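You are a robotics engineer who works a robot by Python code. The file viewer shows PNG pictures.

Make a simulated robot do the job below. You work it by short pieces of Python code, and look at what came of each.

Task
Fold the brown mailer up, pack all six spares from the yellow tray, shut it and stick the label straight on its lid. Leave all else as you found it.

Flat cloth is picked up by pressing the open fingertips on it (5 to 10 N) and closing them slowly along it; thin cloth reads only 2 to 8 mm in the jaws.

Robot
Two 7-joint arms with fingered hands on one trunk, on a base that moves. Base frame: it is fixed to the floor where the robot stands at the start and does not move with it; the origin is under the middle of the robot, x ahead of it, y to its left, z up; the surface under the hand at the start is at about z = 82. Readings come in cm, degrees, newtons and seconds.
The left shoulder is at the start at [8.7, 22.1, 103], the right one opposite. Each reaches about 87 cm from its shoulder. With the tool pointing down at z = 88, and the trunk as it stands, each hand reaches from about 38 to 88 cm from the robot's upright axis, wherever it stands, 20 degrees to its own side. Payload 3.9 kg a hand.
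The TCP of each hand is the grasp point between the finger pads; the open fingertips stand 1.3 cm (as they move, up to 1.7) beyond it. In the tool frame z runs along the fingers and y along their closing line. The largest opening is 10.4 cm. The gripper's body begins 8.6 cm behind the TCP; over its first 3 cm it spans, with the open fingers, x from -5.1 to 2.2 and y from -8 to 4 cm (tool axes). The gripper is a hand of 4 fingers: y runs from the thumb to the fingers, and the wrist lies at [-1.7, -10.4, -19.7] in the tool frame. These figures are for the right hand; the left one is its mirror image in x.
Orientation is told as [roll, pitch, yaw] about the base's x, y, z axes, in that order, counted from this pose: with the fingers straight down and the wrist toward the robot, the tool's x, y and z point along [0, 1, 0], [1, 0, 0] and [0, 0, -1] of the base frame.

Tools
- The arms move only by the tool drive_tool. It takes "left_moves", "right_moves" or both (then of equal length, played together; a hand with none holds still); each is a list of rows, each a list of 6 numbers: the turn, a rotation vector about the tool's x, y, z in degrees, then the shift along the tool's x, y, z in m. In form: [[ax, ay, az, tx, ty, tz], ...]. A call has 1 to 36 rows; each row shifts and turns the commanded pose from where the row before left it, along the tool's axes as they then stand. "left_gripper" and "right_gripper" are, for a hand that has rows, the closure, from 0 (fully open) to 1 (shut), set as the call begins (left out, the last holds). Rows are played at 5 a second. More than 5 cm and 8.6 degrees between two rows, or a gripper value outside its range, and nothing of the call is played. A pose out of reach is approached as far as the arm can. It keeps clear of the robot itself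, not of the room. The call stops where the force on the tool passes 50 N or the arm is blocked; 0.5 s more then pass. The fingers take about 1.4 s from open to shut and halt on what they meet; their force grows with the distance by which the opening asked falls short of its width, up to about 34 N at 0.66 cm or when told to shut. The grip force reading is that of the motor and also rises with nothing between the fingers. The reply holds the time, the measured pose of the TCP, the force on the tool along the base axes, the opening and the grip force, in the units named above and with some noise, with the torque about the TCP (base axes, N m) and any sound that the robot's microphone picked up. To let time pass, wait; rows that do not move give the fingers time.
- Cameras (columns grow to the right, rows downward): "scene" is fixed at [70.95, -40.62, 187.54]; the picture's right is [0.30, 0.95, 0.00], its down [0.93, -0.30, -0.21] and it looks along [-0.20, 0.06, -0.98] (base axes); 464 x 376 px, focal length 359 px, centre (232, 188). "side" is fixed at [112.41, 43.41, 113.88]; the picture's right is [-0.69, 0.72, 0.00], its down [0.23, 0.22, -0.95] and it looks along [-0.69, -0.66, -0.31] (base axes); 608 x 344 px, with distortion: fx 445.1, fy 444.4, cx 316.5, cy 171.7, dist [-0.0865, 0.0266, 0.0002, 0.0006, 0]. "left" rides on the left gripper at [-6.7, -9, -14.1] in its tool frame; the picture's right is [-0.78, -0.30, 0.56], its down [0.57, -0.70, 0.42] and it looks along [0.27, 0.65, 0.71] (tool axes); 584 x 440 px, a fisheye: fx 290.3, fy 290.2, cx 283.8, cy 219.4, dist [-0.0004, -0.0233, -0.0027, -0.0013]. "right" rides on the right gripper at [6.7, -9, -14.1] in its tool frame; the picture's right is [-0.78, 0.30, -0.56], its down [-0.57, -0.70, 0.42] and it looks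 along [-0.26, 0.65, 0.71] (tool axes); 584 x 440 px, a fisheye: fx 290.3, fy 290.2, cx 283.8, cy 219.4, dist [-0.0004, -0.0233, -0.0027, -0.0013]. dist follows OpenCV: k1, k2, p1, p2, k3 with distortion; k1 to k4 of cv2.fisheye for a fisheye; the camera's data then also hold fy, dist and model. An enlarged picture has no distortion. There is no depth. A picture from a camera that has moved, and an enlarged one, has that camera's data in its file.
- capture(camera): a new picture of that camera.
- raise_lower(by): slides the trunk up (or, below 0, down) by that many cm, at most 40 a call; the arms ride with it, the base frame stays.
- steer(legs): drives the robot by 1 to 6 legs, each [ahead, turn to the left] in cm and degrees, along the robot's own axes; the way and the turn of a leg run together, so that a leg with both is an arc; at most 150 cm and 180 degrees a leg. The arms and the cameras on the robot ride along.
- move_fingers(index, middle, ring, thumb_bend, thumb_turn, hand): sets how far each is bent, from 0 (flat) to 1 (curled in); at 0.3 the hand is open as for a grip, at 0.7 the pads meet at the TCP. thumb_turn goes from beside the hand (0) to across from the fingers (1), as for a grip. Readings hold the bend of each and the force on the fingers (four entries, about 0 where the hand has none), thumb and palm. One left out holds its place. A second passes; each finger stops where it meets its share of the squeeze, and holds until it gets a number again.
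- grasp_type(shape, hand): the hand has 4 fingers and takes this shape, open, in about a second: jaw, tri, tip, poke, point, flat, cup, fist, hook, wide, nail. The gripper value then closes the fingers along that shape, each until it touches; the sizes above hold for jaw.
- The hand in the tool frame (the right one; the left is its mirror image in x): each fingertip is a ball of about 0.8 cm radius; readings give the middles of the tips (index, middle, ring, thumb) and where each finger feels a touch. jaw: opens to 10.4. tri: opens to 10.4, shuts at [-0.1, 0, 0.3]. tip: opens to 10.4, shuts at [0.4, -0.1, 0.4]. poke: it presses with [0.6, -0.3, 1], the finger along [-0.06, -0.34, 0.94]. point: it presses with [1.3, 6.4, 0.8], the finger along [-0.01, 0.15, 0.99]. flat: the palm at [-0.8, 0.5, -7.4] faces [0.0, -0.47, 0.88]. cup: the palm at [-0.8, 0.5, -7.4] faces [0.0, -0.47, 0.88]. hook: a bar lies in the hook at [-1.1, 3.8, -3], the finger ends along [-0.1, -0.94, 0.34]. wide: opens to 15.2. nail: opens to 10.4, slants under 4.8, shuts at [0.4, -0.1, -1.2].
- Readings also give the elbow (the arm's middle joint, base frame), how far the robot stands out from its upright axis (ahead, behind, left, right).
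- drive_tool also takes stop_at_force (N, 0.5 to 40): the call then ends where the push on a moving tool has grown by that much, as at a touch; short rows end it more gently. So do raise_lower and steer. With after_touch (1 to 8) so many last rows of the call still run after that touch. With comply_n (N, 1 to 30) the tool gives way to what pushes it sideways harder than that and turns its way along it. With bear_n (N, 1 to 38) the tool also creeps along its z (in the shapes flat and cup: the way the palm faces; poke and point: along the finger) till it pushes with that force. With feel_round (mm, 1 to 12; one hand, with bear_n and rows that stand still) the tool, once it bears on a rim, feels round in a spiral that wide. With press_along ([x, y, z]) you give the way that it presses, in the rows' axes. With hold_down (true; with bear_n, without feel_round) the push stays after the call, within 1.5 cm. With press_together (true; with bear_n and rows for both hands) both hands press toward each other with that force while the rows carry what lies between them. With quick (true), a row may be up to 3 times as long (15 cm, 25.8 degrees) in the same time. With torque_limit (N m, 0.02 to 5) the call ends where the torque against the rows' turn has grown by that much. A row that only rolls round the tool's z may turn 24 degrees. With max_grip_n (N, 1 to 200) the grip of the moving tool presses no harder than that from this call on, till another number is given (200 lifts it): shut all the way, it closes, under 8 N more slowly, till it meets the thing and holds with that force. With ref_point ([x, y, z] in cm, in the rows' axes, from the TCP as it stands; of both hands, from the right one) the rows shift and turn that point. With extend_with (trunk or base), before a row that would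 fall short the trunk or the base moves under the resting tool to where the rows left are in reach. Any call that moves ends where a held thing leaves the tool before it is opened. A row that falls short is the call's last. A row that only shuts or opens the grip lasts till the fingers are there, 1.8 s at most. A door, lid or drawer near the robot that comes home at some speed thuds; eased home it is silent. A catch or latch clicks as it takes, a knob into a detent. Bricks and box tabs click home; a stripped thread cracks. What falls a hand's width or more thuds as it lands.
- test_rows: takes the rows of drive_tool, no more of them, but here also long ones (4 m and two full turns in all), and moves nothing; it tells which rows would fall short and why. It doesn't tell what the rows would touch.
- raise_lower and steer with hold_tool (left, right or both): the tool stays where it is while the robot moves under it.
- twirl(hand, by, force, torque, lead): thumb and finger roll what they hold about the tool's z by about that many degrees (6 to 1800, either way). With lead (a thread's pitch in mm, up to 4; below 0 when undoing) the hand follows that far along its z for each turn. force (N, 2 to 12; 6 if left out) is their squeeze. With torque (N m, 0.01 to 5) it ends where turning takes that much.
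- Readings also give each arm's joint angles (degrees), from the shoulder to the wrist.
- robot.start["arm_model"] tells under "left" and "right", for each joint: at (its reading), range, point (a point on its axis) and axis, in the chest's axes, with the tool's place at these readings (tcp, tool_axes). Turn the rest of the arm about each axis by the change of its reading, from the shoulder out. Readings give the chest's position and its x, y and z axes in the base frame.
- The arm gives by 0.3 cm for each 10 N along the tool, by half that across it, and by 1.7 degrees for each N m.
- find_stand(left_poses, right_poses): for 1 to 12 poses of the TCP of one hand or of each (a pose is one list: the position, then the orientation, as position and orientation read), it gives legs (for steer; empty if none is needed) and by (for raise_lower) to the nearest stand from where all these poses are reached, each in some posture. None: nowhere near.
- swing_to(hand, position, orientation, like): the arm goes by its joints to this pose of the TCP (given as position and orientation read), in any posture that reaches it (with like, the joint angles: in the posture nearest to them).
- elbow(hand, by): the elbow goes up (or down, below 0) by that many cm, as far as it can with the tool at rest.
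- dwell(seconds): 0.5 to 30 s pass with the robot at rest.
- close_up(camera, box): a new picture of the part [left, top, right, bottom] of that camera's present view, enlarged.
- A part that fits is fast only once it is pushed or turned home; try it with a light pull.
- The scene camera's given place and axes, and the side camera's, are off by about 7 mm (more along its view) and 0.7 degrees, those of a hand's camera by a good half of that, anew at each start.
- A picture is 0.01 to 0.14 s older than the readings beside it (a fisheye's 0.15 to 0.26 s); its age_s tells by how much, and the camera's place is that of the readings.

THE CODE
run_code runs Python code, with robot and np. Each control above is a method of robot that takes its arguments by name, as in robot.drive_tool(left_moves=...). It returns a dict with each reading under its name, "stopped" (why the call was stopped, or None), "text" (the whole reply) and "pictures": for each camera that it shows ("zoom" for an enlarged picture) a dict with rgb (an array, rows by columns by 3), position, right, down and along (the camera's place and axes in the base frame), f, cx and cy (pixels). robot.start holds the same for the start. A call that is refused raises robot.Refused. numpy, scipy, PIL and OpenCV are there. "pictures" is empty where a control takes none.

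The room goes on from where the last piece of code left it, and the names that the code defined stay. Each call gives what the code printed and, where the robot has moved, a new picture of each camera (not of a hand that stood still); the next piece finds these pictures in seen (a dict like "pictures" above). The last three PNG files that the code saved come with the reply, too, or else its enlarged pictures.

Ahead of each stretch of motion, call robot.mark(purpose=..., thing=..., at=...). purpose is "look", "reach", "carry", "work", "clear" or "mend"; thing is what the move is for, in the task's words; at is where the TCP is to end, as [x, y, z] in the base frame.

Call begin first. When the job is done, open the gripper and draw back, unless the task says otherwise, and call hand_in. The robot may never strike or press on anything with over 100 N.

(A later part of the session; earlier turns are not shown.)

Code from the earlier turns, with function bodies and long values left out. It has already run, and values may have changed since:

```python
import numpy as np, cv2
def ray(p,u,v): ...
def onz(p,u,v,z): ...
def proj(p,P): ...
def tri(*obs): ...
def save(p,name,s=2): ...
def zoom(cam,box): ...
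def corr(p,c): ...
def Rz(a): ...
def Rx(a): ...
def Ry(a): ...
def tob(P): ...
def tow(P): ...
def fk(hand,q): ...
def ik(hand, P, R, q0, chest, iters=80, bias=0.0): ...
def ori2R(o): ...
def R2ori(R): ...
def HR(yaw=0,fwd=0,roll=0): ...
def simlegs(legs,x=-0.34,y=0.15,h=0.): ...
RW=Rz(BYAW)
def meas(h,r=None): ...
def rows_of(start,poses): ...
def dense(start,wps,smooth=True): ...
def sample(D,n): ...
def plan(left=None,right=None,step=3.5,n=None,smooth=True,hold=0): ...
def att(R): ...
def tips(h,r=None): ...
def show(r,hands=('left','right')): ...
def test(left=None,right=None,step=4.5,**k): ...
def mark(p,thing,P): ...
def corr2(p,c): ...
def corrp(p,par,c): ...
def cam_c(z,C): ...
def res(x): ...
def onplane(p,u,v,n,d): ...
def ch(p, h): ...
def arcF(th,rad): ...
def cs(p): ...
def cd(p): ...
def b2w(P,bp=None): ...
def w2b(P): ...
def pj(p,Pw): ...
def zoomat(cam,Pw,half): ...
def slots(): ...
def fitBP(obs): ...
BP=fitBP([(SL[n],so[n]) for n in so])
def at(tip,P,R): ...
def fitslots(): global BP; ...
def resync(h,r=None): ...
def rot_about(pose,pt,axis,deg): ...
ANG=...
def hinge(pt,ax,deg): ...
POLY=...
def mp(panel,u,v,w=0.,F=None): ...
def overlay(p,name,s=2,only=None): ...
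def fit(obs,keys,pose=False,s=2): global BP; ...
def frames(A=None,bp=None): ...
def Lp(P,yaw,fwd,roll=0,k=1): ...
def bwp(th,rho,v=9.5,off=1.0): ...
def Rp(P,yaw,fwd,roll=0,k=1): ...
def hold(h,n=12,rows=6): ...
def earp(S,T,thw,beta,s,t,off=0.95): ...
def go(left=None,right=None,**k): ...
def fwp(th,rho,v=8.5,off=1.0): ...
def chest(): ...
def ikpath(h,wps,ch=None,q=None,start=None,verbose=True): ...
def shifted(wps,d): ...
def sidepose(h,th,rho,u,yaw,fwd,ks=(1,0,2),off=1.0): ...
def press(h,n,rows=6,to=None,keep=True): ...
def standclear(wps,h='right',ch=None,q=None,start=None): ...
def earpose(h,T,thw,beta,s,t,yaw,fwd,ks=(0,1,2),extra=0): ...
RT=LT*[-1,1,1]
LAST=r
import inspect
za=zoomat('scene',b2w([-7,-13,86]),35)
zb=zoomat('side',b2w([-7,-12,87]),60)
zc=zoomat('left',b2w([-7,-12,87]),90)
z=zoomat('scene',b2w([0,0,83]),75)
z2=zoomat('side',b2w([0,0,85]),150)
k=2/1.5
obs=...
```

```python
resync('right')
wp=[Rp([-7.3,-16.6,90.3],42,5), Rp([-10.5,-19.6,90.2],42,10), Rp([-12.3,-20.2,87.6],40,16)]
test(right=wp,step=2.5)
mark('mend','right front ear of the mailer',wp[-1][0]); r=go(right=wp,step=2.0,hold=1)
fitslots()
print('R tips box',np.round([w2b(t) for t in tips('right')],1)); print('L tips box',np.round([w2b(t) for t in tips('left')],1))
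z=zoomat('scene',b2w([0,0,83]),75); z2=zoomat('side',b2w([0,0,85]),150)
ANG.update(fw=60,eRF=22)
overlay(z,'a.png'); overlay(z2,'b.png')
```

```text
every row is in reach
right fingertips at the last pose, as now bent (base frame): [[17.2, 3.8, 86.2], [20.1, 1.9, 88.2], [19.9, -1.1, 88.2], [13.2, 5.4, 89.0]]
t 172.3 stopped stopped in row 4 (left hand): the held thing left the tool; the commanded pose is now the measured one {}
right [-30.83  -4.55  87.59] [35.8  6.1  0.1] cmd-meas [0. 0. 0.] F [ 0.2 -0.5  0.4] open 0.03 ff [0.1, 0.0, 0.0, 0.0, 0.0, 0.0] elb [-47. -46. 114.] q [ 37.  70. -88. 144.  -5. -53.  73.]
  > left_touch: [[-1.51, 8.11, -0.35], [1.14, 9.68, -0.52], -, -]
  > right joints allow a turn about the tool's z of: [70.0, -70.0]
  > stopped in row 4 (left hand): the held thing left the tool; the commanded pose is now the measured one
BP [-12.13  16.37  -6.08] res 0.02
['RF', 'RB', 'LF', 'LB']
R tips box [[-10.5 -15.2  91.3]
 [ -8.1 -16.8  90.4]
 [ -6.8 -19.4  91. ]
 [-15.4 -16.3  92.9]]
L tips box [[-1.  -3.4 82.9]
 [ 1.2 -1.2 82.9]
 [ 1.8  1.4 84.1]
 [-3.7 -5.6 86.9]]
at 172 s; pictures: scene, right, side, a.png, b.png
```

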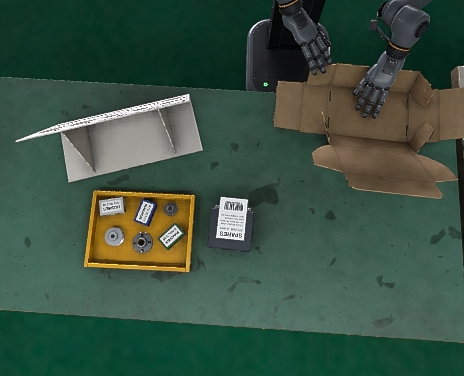

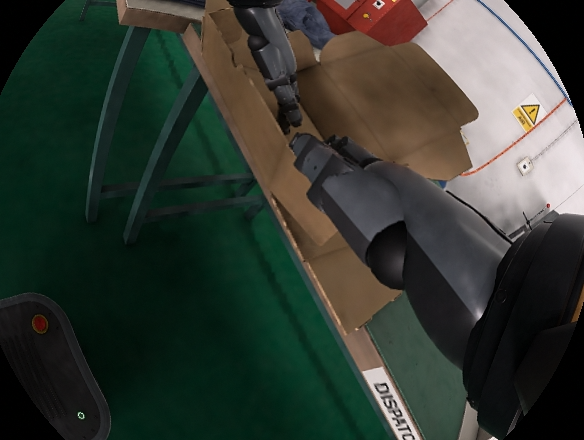

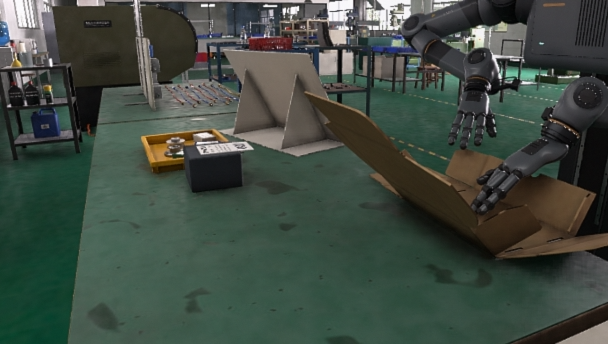

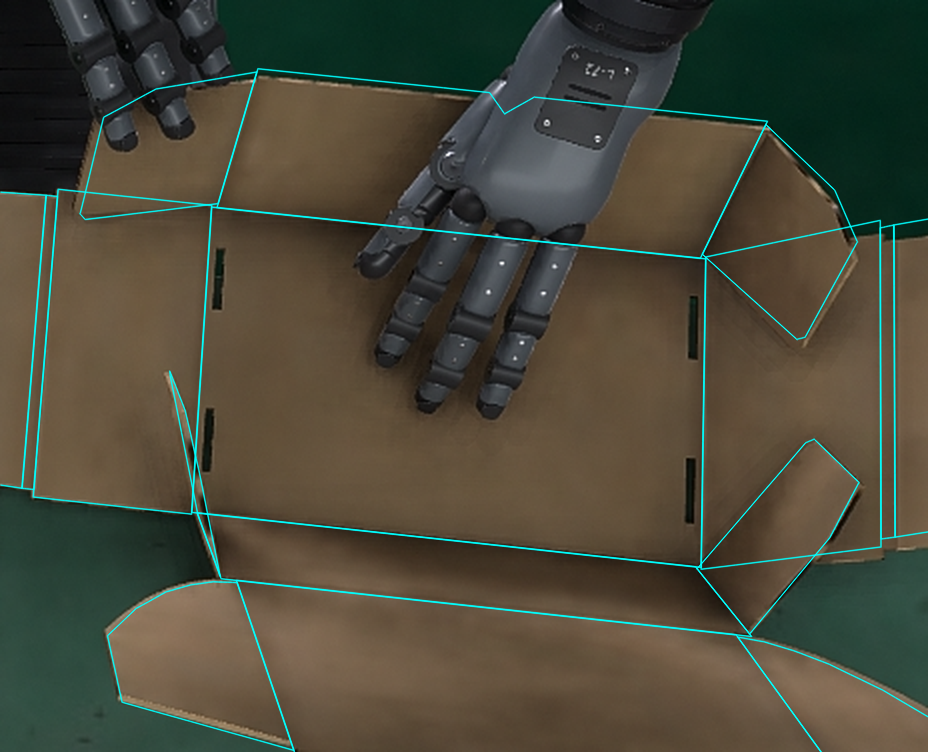

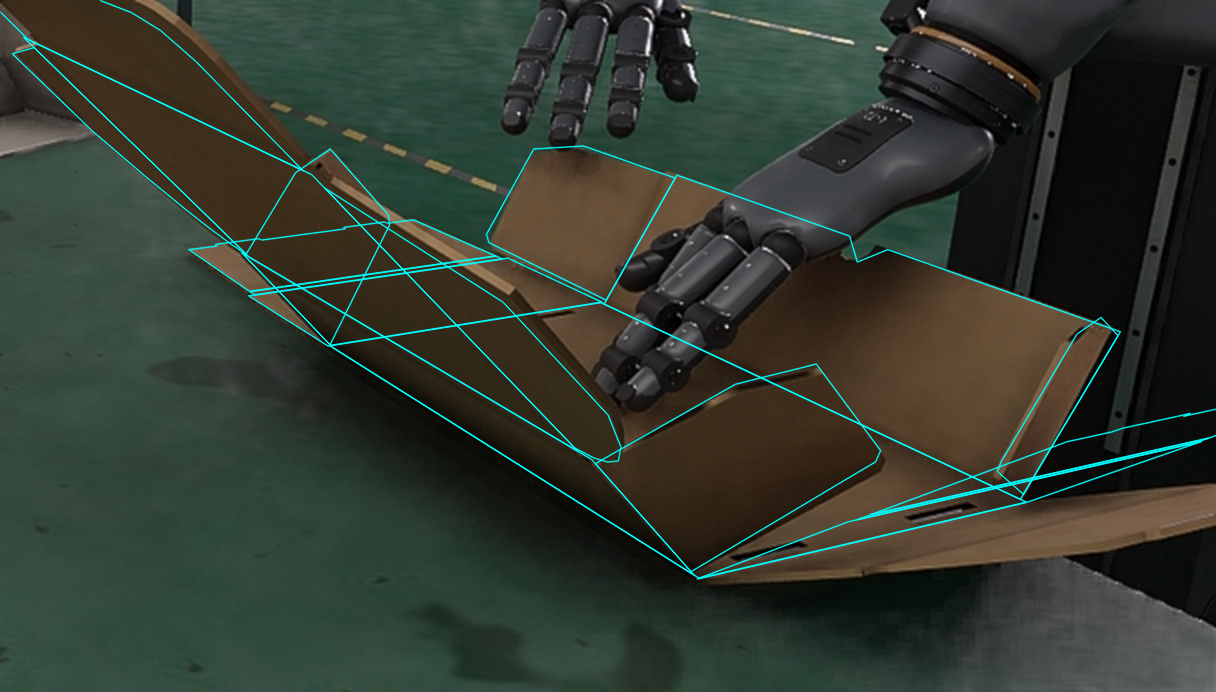

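```python
print(LAST['text'])
pre=[Rp([-11.0,-19.6,90.6],42,10), Rp([-12.6,-20.4,87.8],42,14)]
E=[earpose('right',-1,thw,b,s,t,yaw,fwd,ks=(1,0,2)) for thw,b,s,t,yaw,fwd in((62,22,6,4.2,44,15),(70,45,6,3.8,55,14),(70,70,6,3.5,68,12),(63,95,6,3.2,82,10),(57,115,6,3.2,92,8),(55,128,6,3.2,98,6))]
for P,R in E: print(np.round([w2b(P+R@t) for t in RT[:3]],1).tolist())
test(right=pre+E,step=2.5); print(standclear(pre+E))
```

```text
t: 172.3
left_position: [31.64, 18.13, 82.62]
left_orientation: [0.1, 4.5, -37.3]
left_ft_force: [4.0, 1.7, 13.3]
left_still pressing with: 15
left_torque: [-0.7, -0.87, 0.44]
left_opening: 3.73
left_gripper_force: 5.8
left_shape: fingers
left_bend: [0.13, 0.07, 0.0, 0.35, 0.0]
left_finger forces: [7.4, 5.4, 0.1, 0.0, 0.0, 0.0]
left_fingertips: [[-1.45, 8.04, -0.91], [1.14, 9.69, -1.07], [3.85, 9.59, -2.2], [-4.17, 5.63, -4.74]]
left_touch: [[-1.51, 8.11, -0.35], [1.14, 9.68, -0.52], -, -]
left_joint angles: [2.2, 48.5, -38.1, 126.8, 18.7, -66.2, 37.0]
left_elbow: [7.34, 54.51, 101.79]
right_position: [15.19, 0.75, 87.59]
right_orientation: [0.1, -6.1, 17.5]
right_ft_force: [0.0, -0.5, 0.4]
right_torque: [0.0, 0.0, -0.01]
right_opening: 0.03
right_gripper_force: 0.0
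right_shape: flat
right_bend: [0.0, 0.0, 0.0, 0.7, 0.0]
right_finger forces: [0.1, 0.0, 0.0, 0.0, 0.0, 0.0]
right_fingertips: [[1.7, 9.8, -2.7], [-1.07, 10.34, -1.7], [-3.86, 9.75, -2.38], [4.16, 5.62, -4.71]]
right_joint angles: [36.7, 70.4, -88.5, 143.7, -4.8, -52.9, 73.2]
right_elbow: [-13.39, -33.65, 113.53]
right joints allow a turn about the tool's z of: [70.0, -70.0]
trunk travel left (down, up): [-67.4, 26.6]
robot x, y, heading: [-16.31, 17.19, -19.1]
stands out: [57.0, 23.7, 50.4, 54.0]
chest position: [-16.78, 17.55, 122.01]
chest axes: [[0.9442, -0.3294, 0.001], [0.3294, 0.9442, -0.0002], [-0.0009, 0.0005, 1.0]]
stopped in row 4 (left hand): the held thing left the tool; the commanded pose is now the measured one
[[-11.9, -17.2, 86.8], [-9.2, -18.5, 86.5], [-7.9, -21.1, 86.7]]
[[-9.3, -16.7, 87.2], [-6.4, -17.5, 86.9], [-4.6, -19.7, 87.2]]
[[-7.6, -15.4, 87.6], [-4.7, -15.5, 87.3], [-2.4, -17.3, 87.5]]
[[-7.4, -13.6, 88.1], [-4.5, -13.0, 87.8], [-1.9, -14.2, 88.1]]
[[-8.1, -11.9, 88.4], [-5.3, -10.9, 88.0], [-2.5, -11.6, 88.3]]
[[-8.5, -11.1, 88.3], [-5.9, -9.7, 87.9], [-3.0, -10.1, 88.2]]
every row is in reach
right fingertips at the last pose, as now bent (base frame): [[27.2, 8.4, 88.5], [30.1, 8.4, 87.6], [32.6, 6.9, 88.2], [23.7, 5.0, 90.1]]
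[32.8 32.7 31.9 29.6 27.7 25.6 23.6 21.8 20.3 19.  18.1 17.8 17.7 17.6]
at 172 s; pictures: scene, side
```

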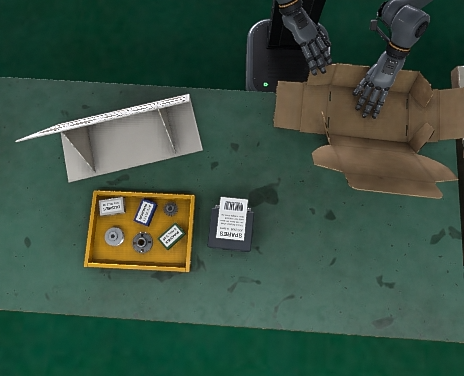

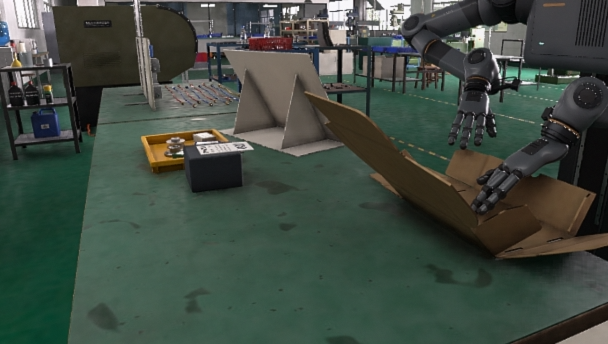

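```python
mark('mend','right front ear of the mailer',E[0][0]); r=go(right=pre+E[:1],step=2.0)
mark('work','right front ear of the mailer',E[-1][0]); r=go(right=E[1:],step=1.5,hold=2,stop_at_force=6)
fitslots()
z=zoomat('scene',b2w([0,0,83]),75); z2=zoomat('side',b2w([0,0,85]),150)
ANG.update(fw=55,eRF=126,oL=35)
overlay(z,'a.png'); overlay(z2,'b.png')
```

```text
t 174.4 stopped None {}
right [-31.32  -6.15  81.87] [38.  15.1  0. ] cmd-meas [-0.2   0.12  0.1 ] F [ 0.3 -0.8  0.1] open 0.03 ff [0.1, 0.3, 0.0, 0.1, 0.1, 0.1] elb [-45. -46. 116.] q [  46.   71. -109.  129.  -41.  -41.  105.]
  > left_touch: [[-1.48, 8.07, -0.41], [1.08, 9.7, -0.53], -, -]
  > right joints allow a turn about the tool's z of: [130.0, -330.0]
t 180.9 stopped None {}
right [-20.    -2.87  84.88] [91.8  5.9 -0.4] cmd-meas [ 0.2  -0.01  0.01] F [ 0.8 -0.8 -1. ] open 9.61 ff [0.9, 0.0, 0.1, 0.0, 0.1, 0.0] elb [-36. -40. 119.] q [  70.   58. -101.   94.  -40.   30.   96.]
  > left_mean force: [2.16, 2.64, 14.75]
  > left_touch: [[-1.5, 8.12, -0.37], [1.02, 9.72, -0.47], -, -]
  > right_mean force: [0.01, -1.11, 0.03]
  > right_touch: [[2.24, 10.4, -2.39], -, -, -]
  > right joints allow a turn about the tool's z of: [170.0, -360.0]
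BP [-12.14  16.36  -6.05] res 0.04
['RF', 'RB', 'LF', 'LB']
at 181 s; pictures: scene, right, side, a.png, b.png
```

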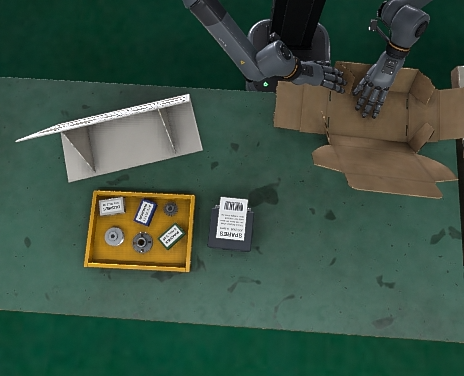

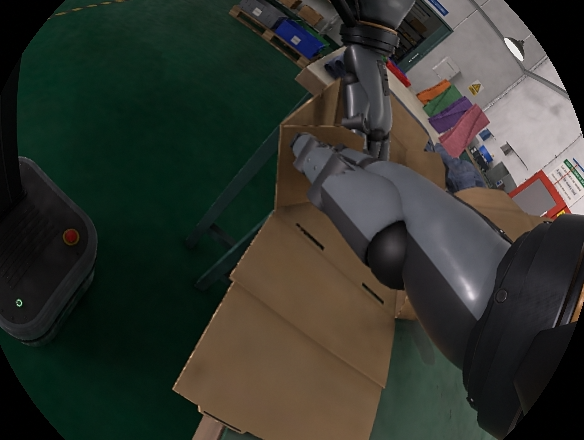

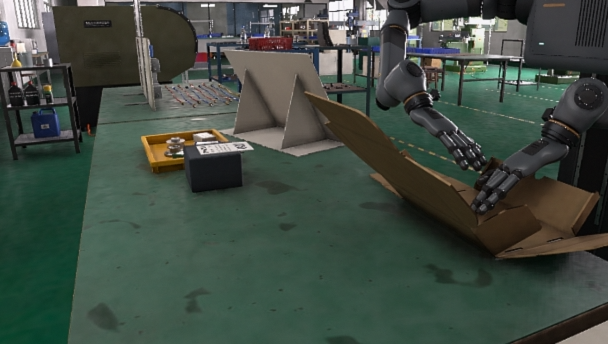

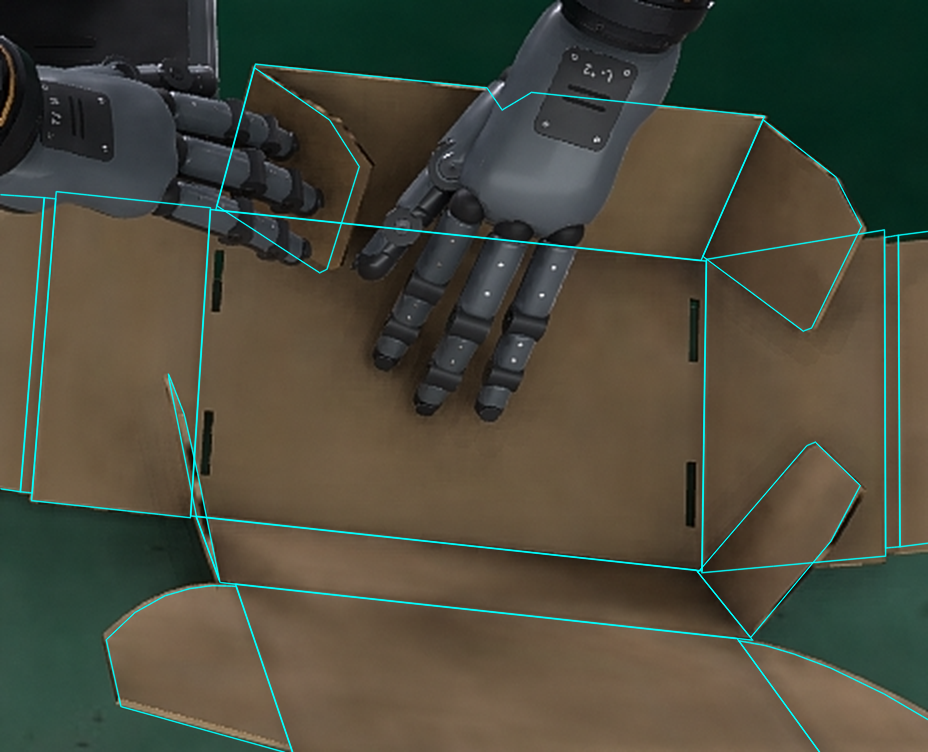

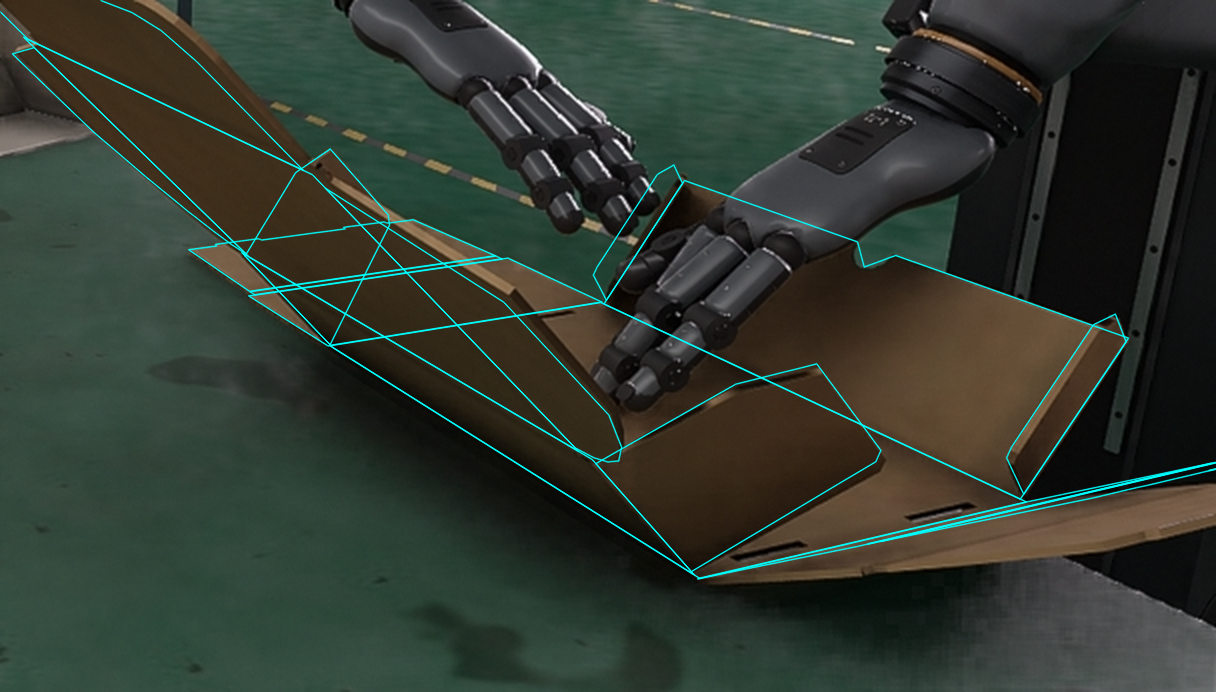

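```python
pre=[Rp([-5.2,-16.5,88.6],85,10), Rp([-9,-22.5,87.5],62,22), Rp([-13,-24.8,83.8],46,35), Rp([-11.8,-24.9,80.6],40,40), Rp([-7.0,-25.0,80.3],40,40)]
F1=[sidepose('right',th,rho,u,yaw,fwd) for th,rho,u,yaw,fwd in((5,12.3,-7,40,40),(22,12.3,-6.8,44,36),(45,12.3,-6.6,54,28),(68,12.2,-6.3,64,20),(88,12,-6,72,12))]
F2=[sidepose('right',th,rho,u,yaw,fwd) for th,rho,u,yaw,fwd in((100,11.6,-5.9,76,8),(116,11.2,-5.8,80,3))]
for P,R in pre[-1:]+F1+F2: print(np.round([w2b(P+R@t) for t in RT],1).tolist())
P,R=pre[-1]; print('gap to table edge',[round(float(-18.4+0.054*(P+R@t)[1]-(P+R@t)[0]-0.8),1) for t in RT])
test(right=pre+F1+F2,step=4); print(standclear(pre+F1+F2)); ikpath('right',pre+F1+F2)
```

```text
[[-9.6, -23.5, 80.1], [-7.0, -25.0, 80.3], [-5.8, -27.7, 80.2], [-14.6, -24.4, 79.3]]
[[-9.6, -23.7, 82.0], [-7.0, -25.2, 82.2], [-5.8, -27.9, 82.1], [-14.6, -24.6, 81.2]]
[[-9.5, -23.3, 85.7], [-6.8, -24.6, 85.8], [-5.5, -27.2, 85.8], [-14.5, -24.6, 85.2]]
[[-9.5, -21.4, 90.2], [-6.6, -22.3, 90.1], [-4.8, -24.6, 90.2], [-14.2, -23.6, 90.3]]
[[-9.2, -18.0, 93.3], [-6.3, -18.3, 93.1], [-4.1, -20.3, 93.2], [-13.5, -20.9, 94.0]]
[[-8.9, -14.3, 94.4], [-6.0, -14.3, 94.1], [-3.6, -15.9, 94.4], [-12.7, -17.6, 95.8]]
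[[-8.8, -12.1, 94.1], [-5.9, -11.8, 93.7], [-3.4, -13.2, 94.1], [-12.3, -15.5, 95.8]]
[[-8.7, -9.3, 93.1], [-5.8, -8.8, 92.7], [-3.2, -10.1, 93.0], [-11.9, -12.8, 95.1]]
gap to table edge [4.6, 2.1, 1.1, 9.7]
every row is in reach
right fingertips at the last pose, as now bent (base frame): [[27.7, 10.1, 93.1], [30.6, 9.3, 92.7], [32.4, 7.0, 93.1], [23.4, 8.0, 95.1]]
[16.6 15.9 16.1 16.9 18.2 19.8 21.5 23.1 24.8 26.2 27.1 27.8 26.7 24.6 24.  23.7 23.4 23.3 23.3 23.1 23.  23.2 23.5 23.9 24.9]
   [ 55.  75. -94. 108. -35.  19.  90.] 0.0 [-44. -46. 120.]
   [ 15.  79. -67. 120. -25.   6.  69.] 0.0 [-54. -49. 115.]
   [-27.  57. -37. 119. -30.   6.  51.] 0.0 [-69. -44. 107.]
   [-39.  24. -28. 102. -31.  22.  30.] 0.0 [-78. -30. 100.]
   [-32.  27. -28. 103. -30.  17.  35.] 0.0 [-74. -32.  99.]
   [-17.  60. -40. 121. -28.   1.  58.] 0.0 [-65. -45. 106.]
   [ 33.  82. -79. 129. -13.  -5.  68.] 0.0 [-51. -49. 118.]
   [  90.   70. -125.  127.   10.   -4.   66.] 0.0 [-39. -42. 129.]
at 181 s; pictures: scene, side
```

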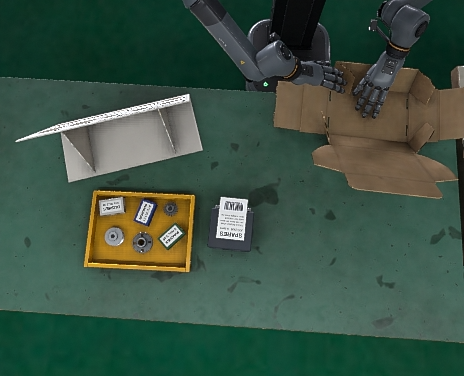

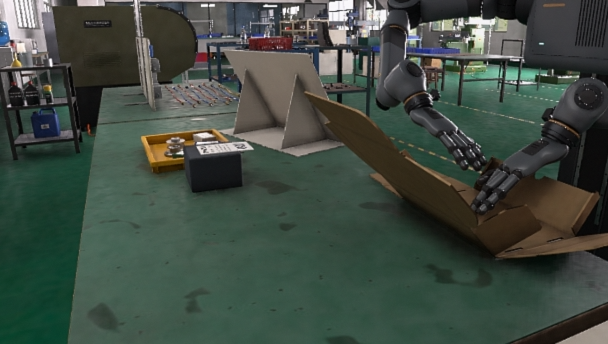

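```python
mark('reach','right side flap of the mailer',pre[-1][0]); r=go(right=pre,step=2.8)
fitslots()
z=zoomat('scene',b2w([0,-8,83]),75); z2=zoomat('side',b2w([0,-8,85]),150)
ANG.update(fw=61,eRF=68)
overlay(z,'a.png')
print('R tips box',np.round([w2b(t) for t in tips('right')],1))
```

```text
t 184.6 stopped None {}
right [-27.92 -10.43  72.08] [33.9 40.  -0.2] cmd-meas [-0.05 -0.18  0.07] F [-0.6 -0.9 -0.2] open 0.0 ff [0.0, 0.0, 0.0, 0.1, 0.0, 0.1] elb [-73. -30.  97.] q [-31.  22. -28.  96. -28.  21.  30.]
  > left_touch: [[-1.49, 7.93, -0.37], [1.1, 9.66, -0.49], -, -]
  > right joints allow a turn about the tool's z of: [40.0, -290.0]
BP [-12.13  16.36  -6.04] res 0.03
['RF', 'RB', 'LF', 'LB']
R tips box [[ -9.5 -23.2  80.2]
 [ -6.9 -24.7  80.4]
 [ -5.9 -27.4  80.2]
 [-14.6 -24.3  79.3]]
at 185 s; pictures: scene, right, side, a.png
```

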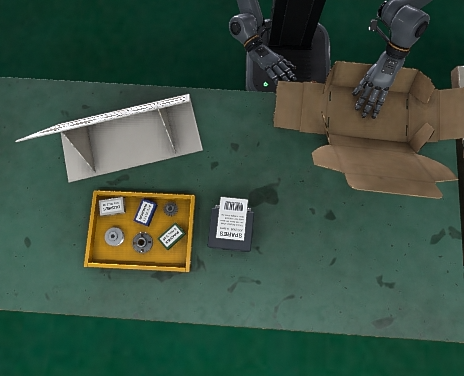

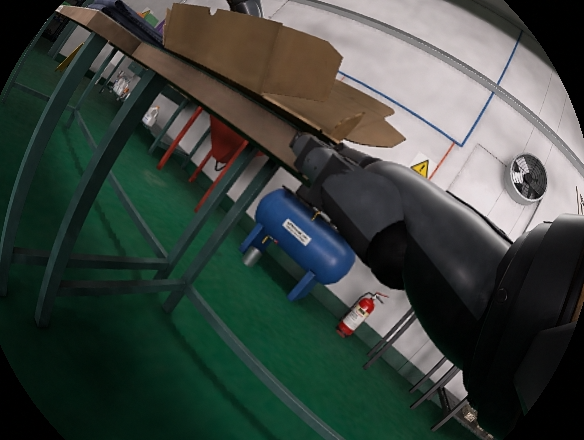

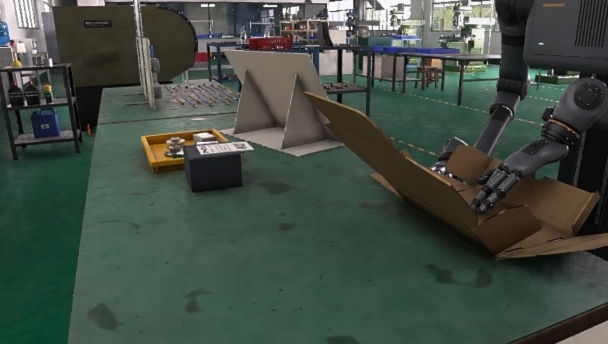

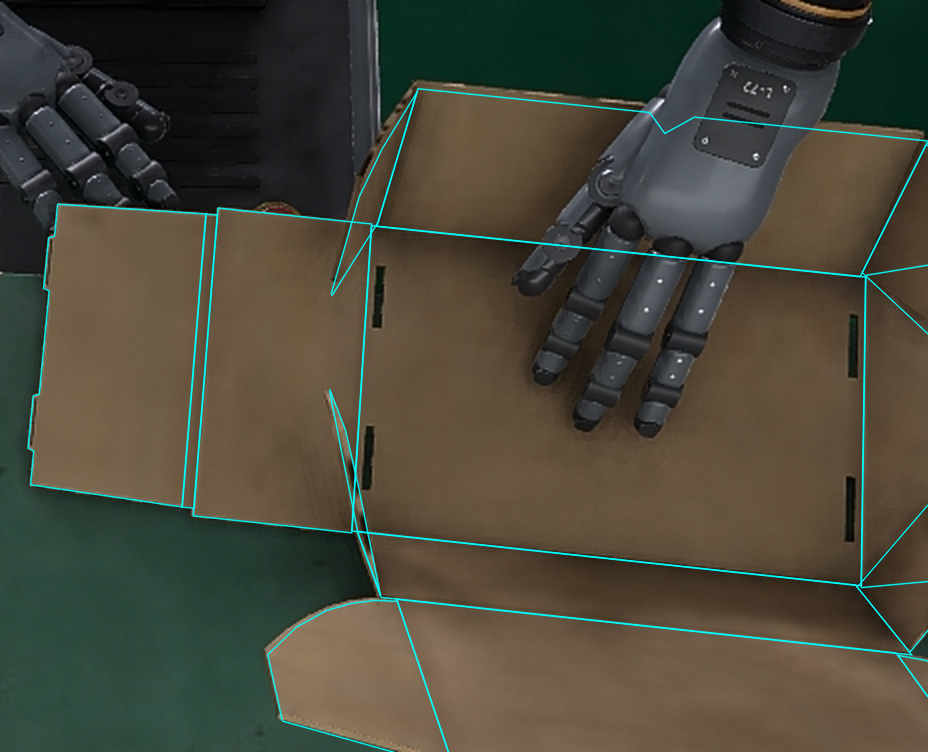

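```python
mark('work','right side flap of the mailer',F2[-1][0]); r=go(right=F1,step=1.8)
f=RW.T@np.array(r['right_ft_force'])
if r['stopped'] is None and np.linalg.norm(f)<4.5:
    r=go(right=F2,step=1.0,hold=2,stop_at_force=3)
z=zoomat('scene',b2w([0,-3,83]),75); z2=zoomat('side',b2w([0,-3,87]),150)
ANG.update(oR=114,eRF=105,eRB=105)
overlay(z,'a.png'); overlay(z2,'b.png')
print('R tips box',np.round([w2b(t) for t in tips('right')],1))
```

```text
t 188.8 stopped None {}
right [-24.7   -5.53  90.08] [65.7 12.1 -0.3] cmd-meas [ 0.08 -0.15  0.  ] F [-0.8 -1.1  0.5] open 0.0 ff [0.0, 0.9, 0.0, 0.1, 0.0, 0.1] elb [-43. -45. 125.] q [  73.   78. -112.  130.    1.   -7.   66.]
  > left_touch: [[-1.48, 8.17, -0.56], [1.08, 9.81, -0.61], -, -]
  > right_touch: [-, [-0.7, 11.31, -1.74], -, -]
  > right joints allow a turn about the tool's z of: [140.0, -300.0]
t 191.7 stopped None {}
right [-22.78  -1.22  90.3 ] [73.8  3.8 -0.1] cmd-meas [ 0.02 -0.19 -0.09] F [-0.5 -1.2  3.1] open 0.0 ff [0.0, 2.8, 0.0, 0.0, 0.0, 0.0] elb [-35. -38. 131.] q [  99.   61. -129.  123.   15.   -3.   68.]
  > left_mean force: [1.61, 0.8, 14.19]
  > left_touch: [[-1.55, 8.19, -0.5], [1.11, 9.79, -0.59], -, -]
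  > right_mean force: [-0.73, -1.68, 1.72]
  > right_touch: [-, [-0.68, 11.63, -2.03], -, -]
  > right joints allow a turn about the tool's z of: [140.0, -200.0]
R tips box [[ -8.8  -9.   93.4]
 [ -5.8  -8.3  93.2]
 [ -3.3  -9.9  93.3]
 [-11.9 -12.7  95.4]]
at 192 s; pictures: scene, right, side, a.png, b.png
```

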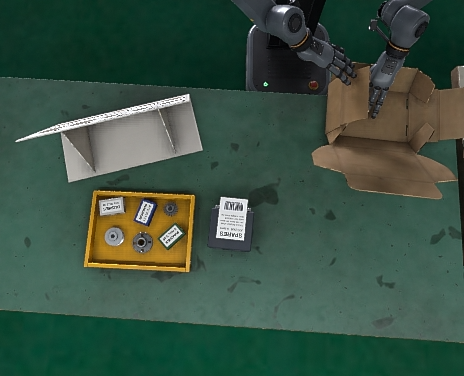

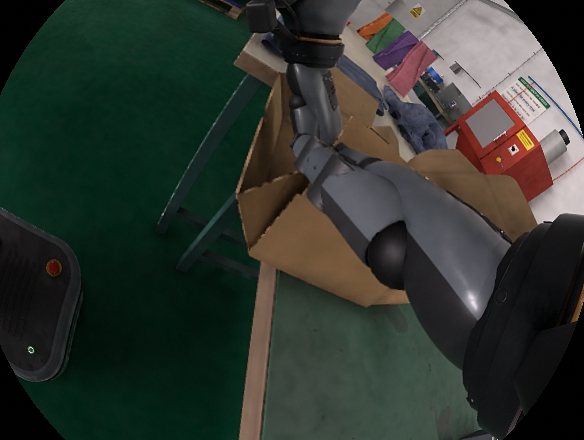

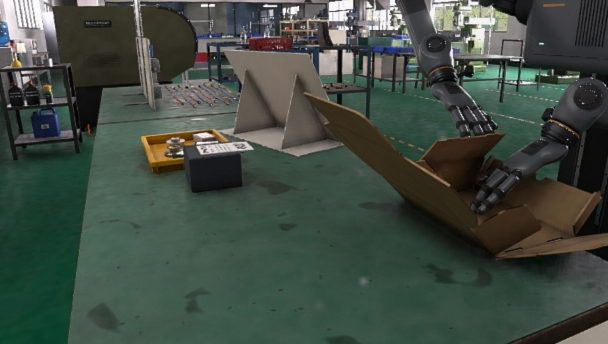

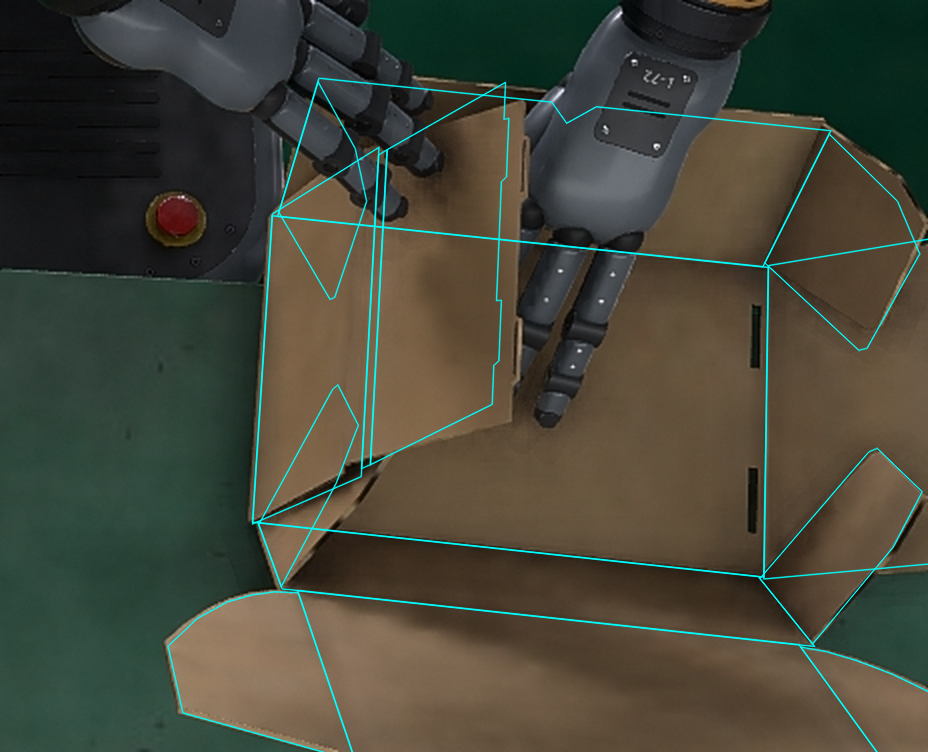

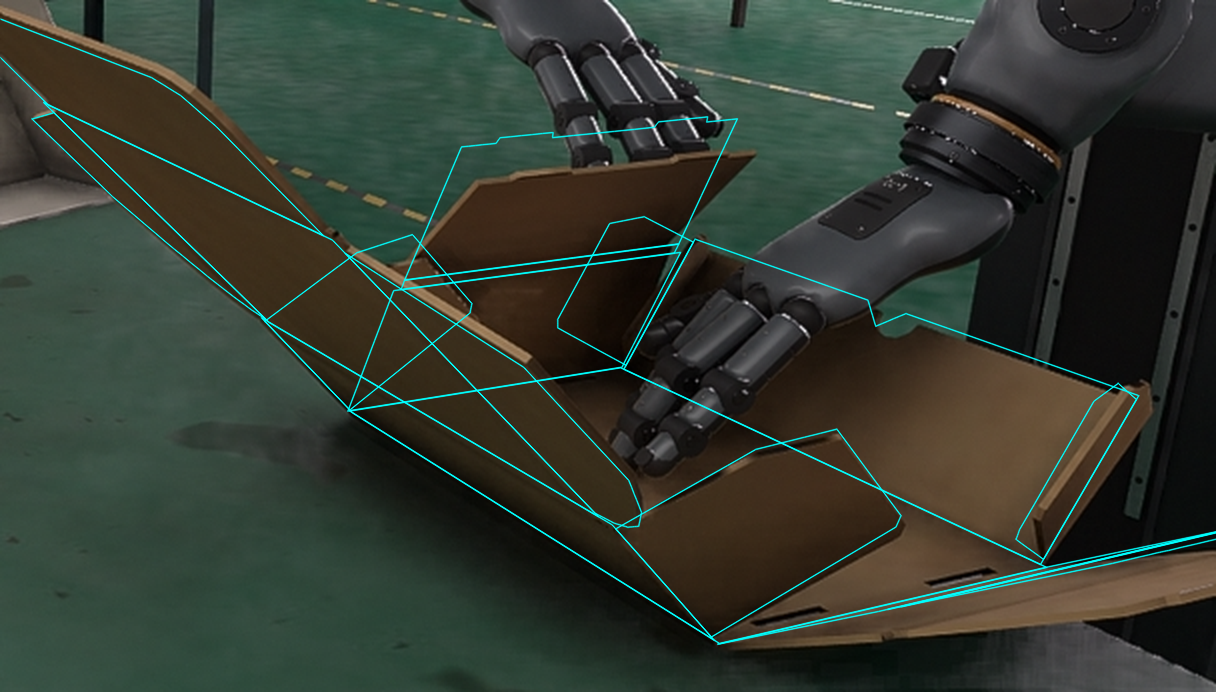

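```python
wp=[Rp([-6.2,-14,94.4],68,8), Rp([-8.0,-18.3,94.6],48,8), Rp([-10.8,-18.6,96.6],28,6), Rp([-5,-14,99],5,3,6), Rp([5,-14.2,97.5],-12,2,12)]
P,R=wp[-1]; print(np.round([w2b(P+R@t) for t in list(RT[:3])+[np.array([0,-10,-3]),np.array([6.7,-9,-14]),np.array([-1.7,-10.4,-19.7])]],1))
P,R=meas('left'); print(np.round([w2b(P+R@t) for t in [np.array([-6.7,-9,-14]),np.array([1.7,-10.4,-19.7])]],1))
test(right=wp,step=3); print(standclear(wp))
```

```text
[[  4.7 -11.4  98.5]
 [  5.  -14.2  97.5]
 [  3.7 -16.8  97.3]
 [-14.8  -9.   98.1]
 [-13.3  -4.9 110.3]
 [-16.8 -13.8 114.1]]
[[-17.9  -4.9  96.9]
 [-16.9   3.4 102.8]]
right hand would fall short: row 7, 8, 9, 10, 11, 12 (row 7: joint 3, 4 at its end (1 is at the shoulder); short by 0.9 cm and 3.0 degrees; another posture of the arm reaches the last pose; with extend_with the robot looks for a place from which the rows are in reach)
right fingertips at the last pose, as now bent (base frame): [[39.1, 2.5, 98.5], [38.5, -0.4, 97.8], [35.9, -2.0, 97.3], [36.9, 6.5, 101.1]]
[24.9 25.6 27.1 28.9 30.6 31.6 32.7 32.7 32.3 37.2 38.4 39.6 40.2 40.  39.4 38.6 37.6]
at 192 s; pictures: scene, side
```

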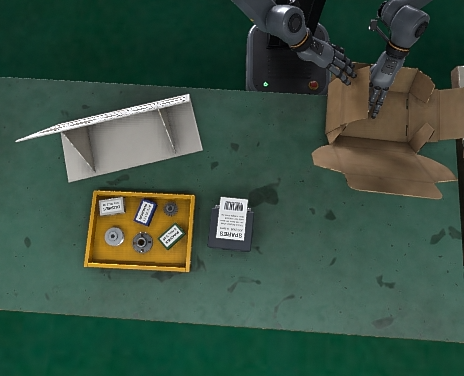

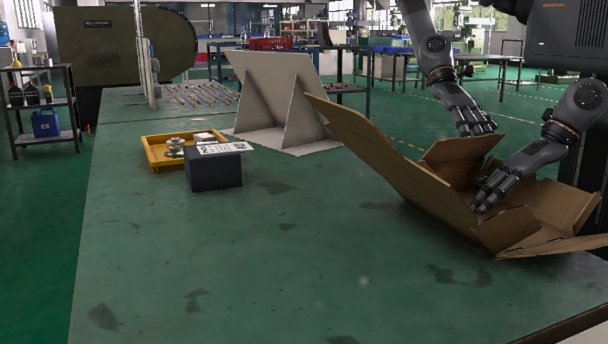

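```python
wp=[Rp([-5.2,-14.3,95],72,6), Rp([-3.6,-19.6,96.8],60,6), Rp([-0.5,-20.6,99.2],40,4), Rp([4,-16.8,99.6],12,2,6), Rp([8,-14.2,96.5],-12,2,12)]
test(right=wp,step=3); print(standclear(wp)); ikpath('right',wp)
print({k:(v['range'] if isinstance(v,dict) and 'range' in v else None) for k,v in enumerate(robot.start['arm_model']['right']['joints'])} if 'joints' in robot.start['arm_model']['right'] else robot.start['arm_model']['right'])
```

```text
every row is in reach
right fingertips at the last pose, as now bent (base frame): [[41.9, 1.2, 97.5], [41.2, -1.6, 96.8], [38.7, -3.2, 96.4], [39.7, 5.2, 100.1]]
[24.5 24.3 24.5 25.2 26.1 26.8 27.5 28.1 28.9 29.9 31.1 32.3 33.2 34.  34.4 34.  33.4]
   [  97.   83. -133.  136.   11.   -9.   68.] 0.0 [-44. -45. 132.]
   [ 107.   85. -139.  143.    8.  -23.   86.] 0.0 [-45. -45. 134.]
   [ 117.   72. -142.  144.   11.  -37.  111.] 0.0 [-41. -40. 137.]
   [ 116.   56. -131.  139.   29.  -49.  127.] 0.0 [-36. -34. 138.]
   [ 113.   43. -122.  130.   41.  -59.  141.] 0.0 [-32. -28. 137.]
{'at': [30.13, 82.79, 9.03, 125.41, 81.96, -96.87, 41.98], 'range': [[-66.0, 170.0], [-23.0, 147.0], [-147.0, 147.0], [2.0, 144.0], [-164.0, 164.0], [-115.0, 115.0], [-172.0, 172.0]], 'point': [[6.98, -15.35, 0.01], [8.02, -22.22, 0.27], [9.82, -30.68, -0.35], [16.34, -50.07, 0.01], [23.84, -44.98, 6.78], [39.12, -34.17, 21.76], [42.43, -34.17, 17.37]], 'axis': [[0.0, -0.9553, 0.2956], [-0.8648, -0.1484, -0.4797], [0.2074, -0.9756, -0.0721], [-0.5873, -0.1831, 0.7883], [0.5174, 0.664, 0.5398], [0.5341, -0.7434, 0.4026], [0.6019, 0.0, -0.7986]], 'slides': [False, False, False, False, False, False, False], 'tcp': [49.57, -32.49, 2.11], 'tool_axes': [[0.0, 1.0, 0.0], [1.0, 0.0, 0.0001], [0.0001, 0.0, -1.0]]}
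at 192 s; pictures: scene, side
```

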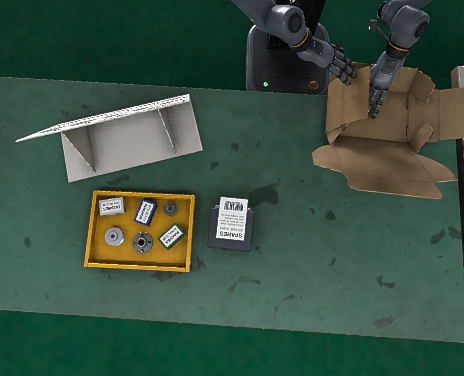

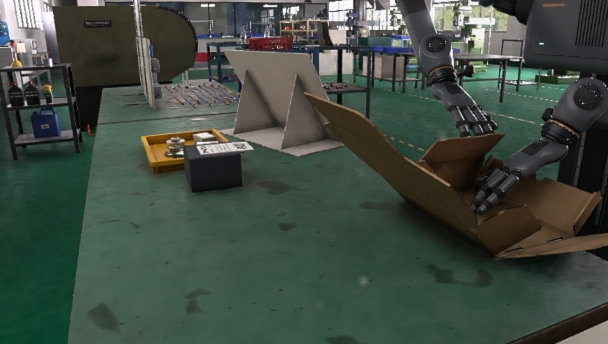

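```python
wp=[Rp([-5.0,-14.3,95],73,6), Rp([-3.0,-19.4,96.8],62,5), Rp([1,-20.4,99.2],42,3), Rp([5.5,-16.8,99.3],14,2,6), Rp([8.5,-14.2,96.3],-12,2,12)]
mark('reach','right back ear and front wall of the mailer',wp[-1][0])
r=robot.move_fingers(hand='right',index=0,middle=0,ring=0,thumb_bend=0,thumb_turn=1); LAST=r
r=go(right=wp,step=2.2)
print(r['right_bend'],r['right_fingertips'])
fitslots()
z=zoomat('scene',b2w([0,-3,83]),75); z2=zoomat('side',b2w([0,-3,87]),150)
ANG.update(oR=55,rR=5,iR=6,eRF=68,eRB=68,fw=58)
overlay(z,'a.png'); overlay(z2,'b.png')
print('R tips box',np.round([w2b(t) for t in tips('right')],1))
```

```text
t 199.2 stopped None {}
right [-14.46   6.17  94.2 ] [-18.1   2.   12.1] cmd-meas [-0.07 -0.13  0.12] F [ 0.6 -0.1  0.6] open 15.87 ff [0.0, 0.0, 0.0, 0.0, 0.0, 0.0] elb [-30. -28. 127.] q [  93.   37. -106.  118.   42.  -74.  138.]
  > left_touch: [[-1.52, 8.09, -0.51], [1.06, 9.78, -0.58], -, -]
  > right joints allow a turn about the tool's z of: [60.0, -360.0]
[0.0, 0.0, 0.0, 0.03, 0.95] [[1.71, 9.53, -2.43], [-1.1, 10.48, -1.88], [-3.86, 9.75, -2.38], [0.33, -7.73, -0.68]]
BP [-12.14  16.35  -5.97] res 0.04
['RB', 'LF', 'LB']
R tips box [[  8.2 -11.3  97.3]
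 [  8.6 -14.1  96.2]
 [  7.3 -16.6  96.1]
 [ -8.8  -8.5  94.7]]
at 199 s; pictures: scene, right, side, a.png, b.png
```

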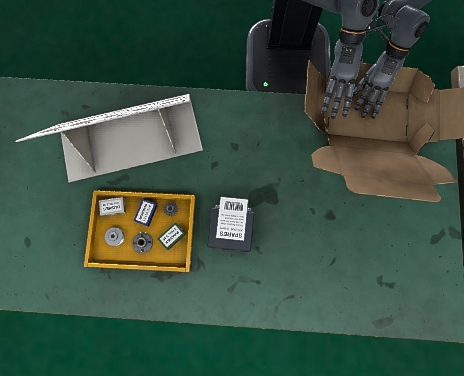

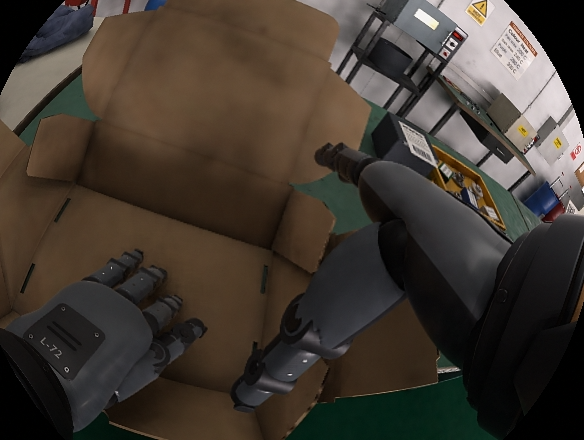

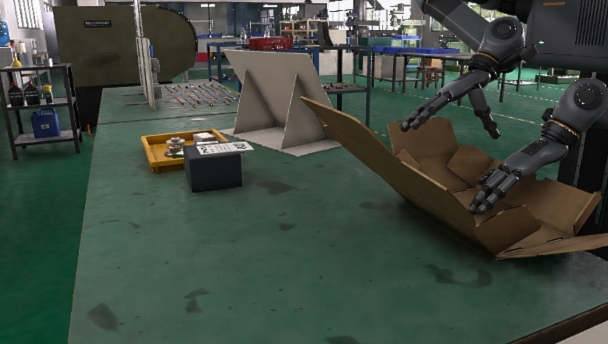

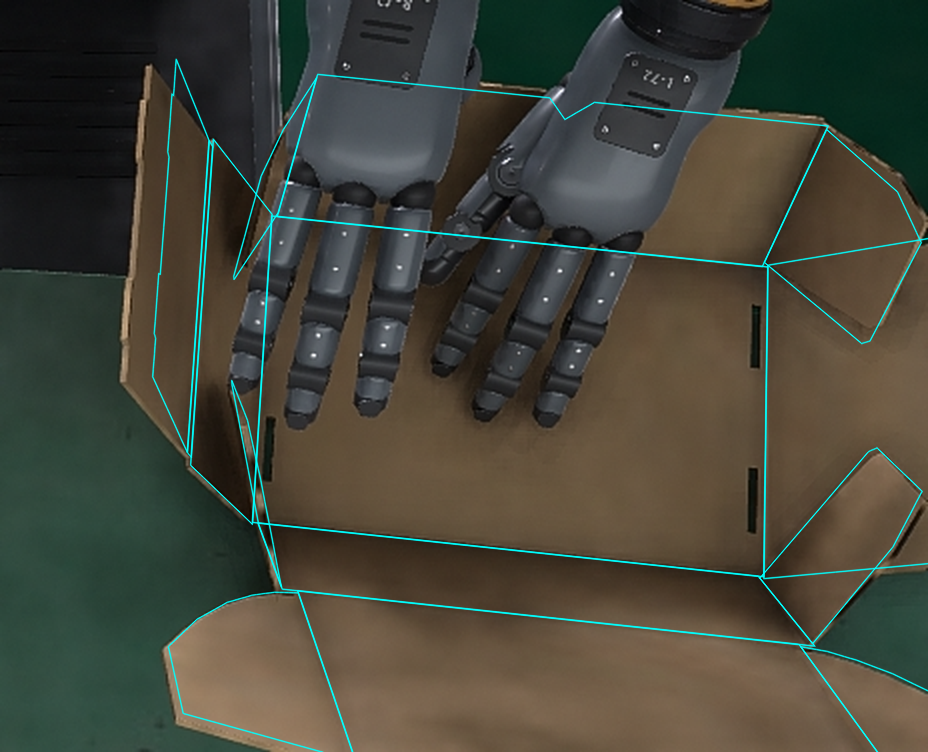

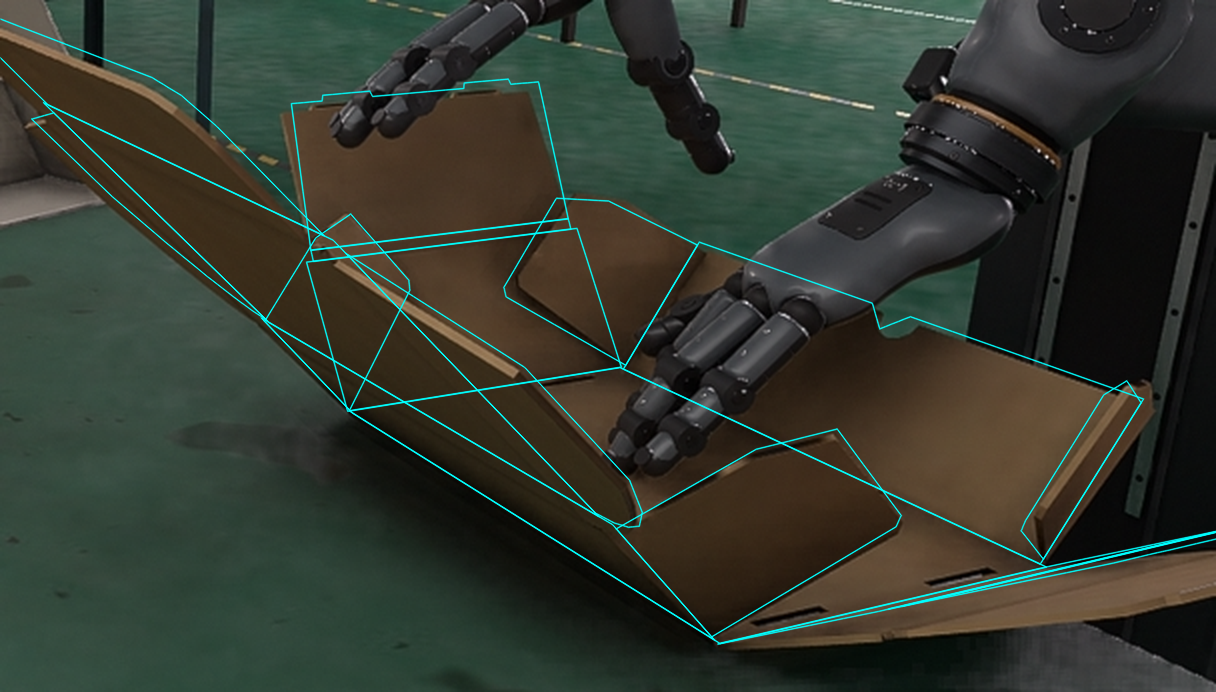

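```python
zr=zoomat('right',b2w([9,-14,89]),70)
fit([(z,151,66,'iR',-7.85,-29.27),(z,122,382,'iR',7.85,-29.27),(z,188,466,'oR',8.58,-20.9),(z2,281,114,'iR',7.85,-29.27),(z2,530,93,'iR',-7.85,-29.27),
     (z2,573,196,'eRF',-14.55,-20.57),(z2,518,283,'eRF',-8.9,-20.4),(z2,1155,412,'fw',-16.33,12.57),(z2,918,325,'fw',-16.33,1.1),(z,283,591,'bw',16.42,-12.57),(z,815,648,'bw',16.42,12.57),
     (z2,833,434,'eLB',14.55,20.57),(z2,903,522,'eLB',8.9,20.4),(z,233,390,'eRB',8.9,-20.4),(z,177,722,'dR',29.73,-18.74),(z,164,650,'dR',23.66,-18.74)],['oR','iR','eRF','fw','bw','eLB','eRB','lid'])
overlay(zr,'a.png',only=['eRB','bw','dR','oR','base']); pr=zoomat('right',b2w([0,0,85]),210); overlay(pr,'b.png')
for n,pan,u,v in(('crease','eRB',16.15,-12.57),('corner','eRB',15.8,-18.03),('tip','eRB',14.55,-20.57),('fw','fw',-16.33,-9),('F corner','eRF',-15.8,-18.03),('F tip','eRF',-14.55,-20.57),('rim','oR',0,-20.9),('flap tip','iR',0,-29.3)): print(n,w2b(mp(pan,u,v)).round(1))
print(LAST['right_fingertips'])
```

```text
{'oR': 53.8, 'iR': -0.9, 'eRF': 72.5, 'fw': 52.3, 'bw': 45.0, 'eLB': 66.2, 'eRB': 67.8, 'lid': -1.5} [-12.14  16.35  -5.97] res [-0.1  -0.11  0.13 -0.12 -0.05 -0.03 -0.07 -0.17 -0.32 -0.25  0.13 -0.23 -0.09 -0.07 -0.15 -0.27  0.05 -0.07 -0.1   0.05 -0.11  0.06  0.1  -0.02
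 -0.12  0.04 -0.09 -0.35  0.16 -0.01  0.12  0.11]
crease [ 13.9 -12.6  87.6]
corner [ 10.1 -14.6  90.9]
tip [  7.5 -15.6  91.7]
fw [-13.3  -9.   88.4]
F corner [ -8.8 -14.2  91.1]
F tip [ -6.2 -15.   91.6]
rim [  0.  -17.6  88.6]
flap tip [  0.  -22.1  95.8]
[[1.71, 9.53, -2.43], [-1.1, 10.48, -1.88], [-3.86, 9.75, -2.38], [0.33, -7.73, -0.68]]
at 199 s; pictures: a.png, b.png
```

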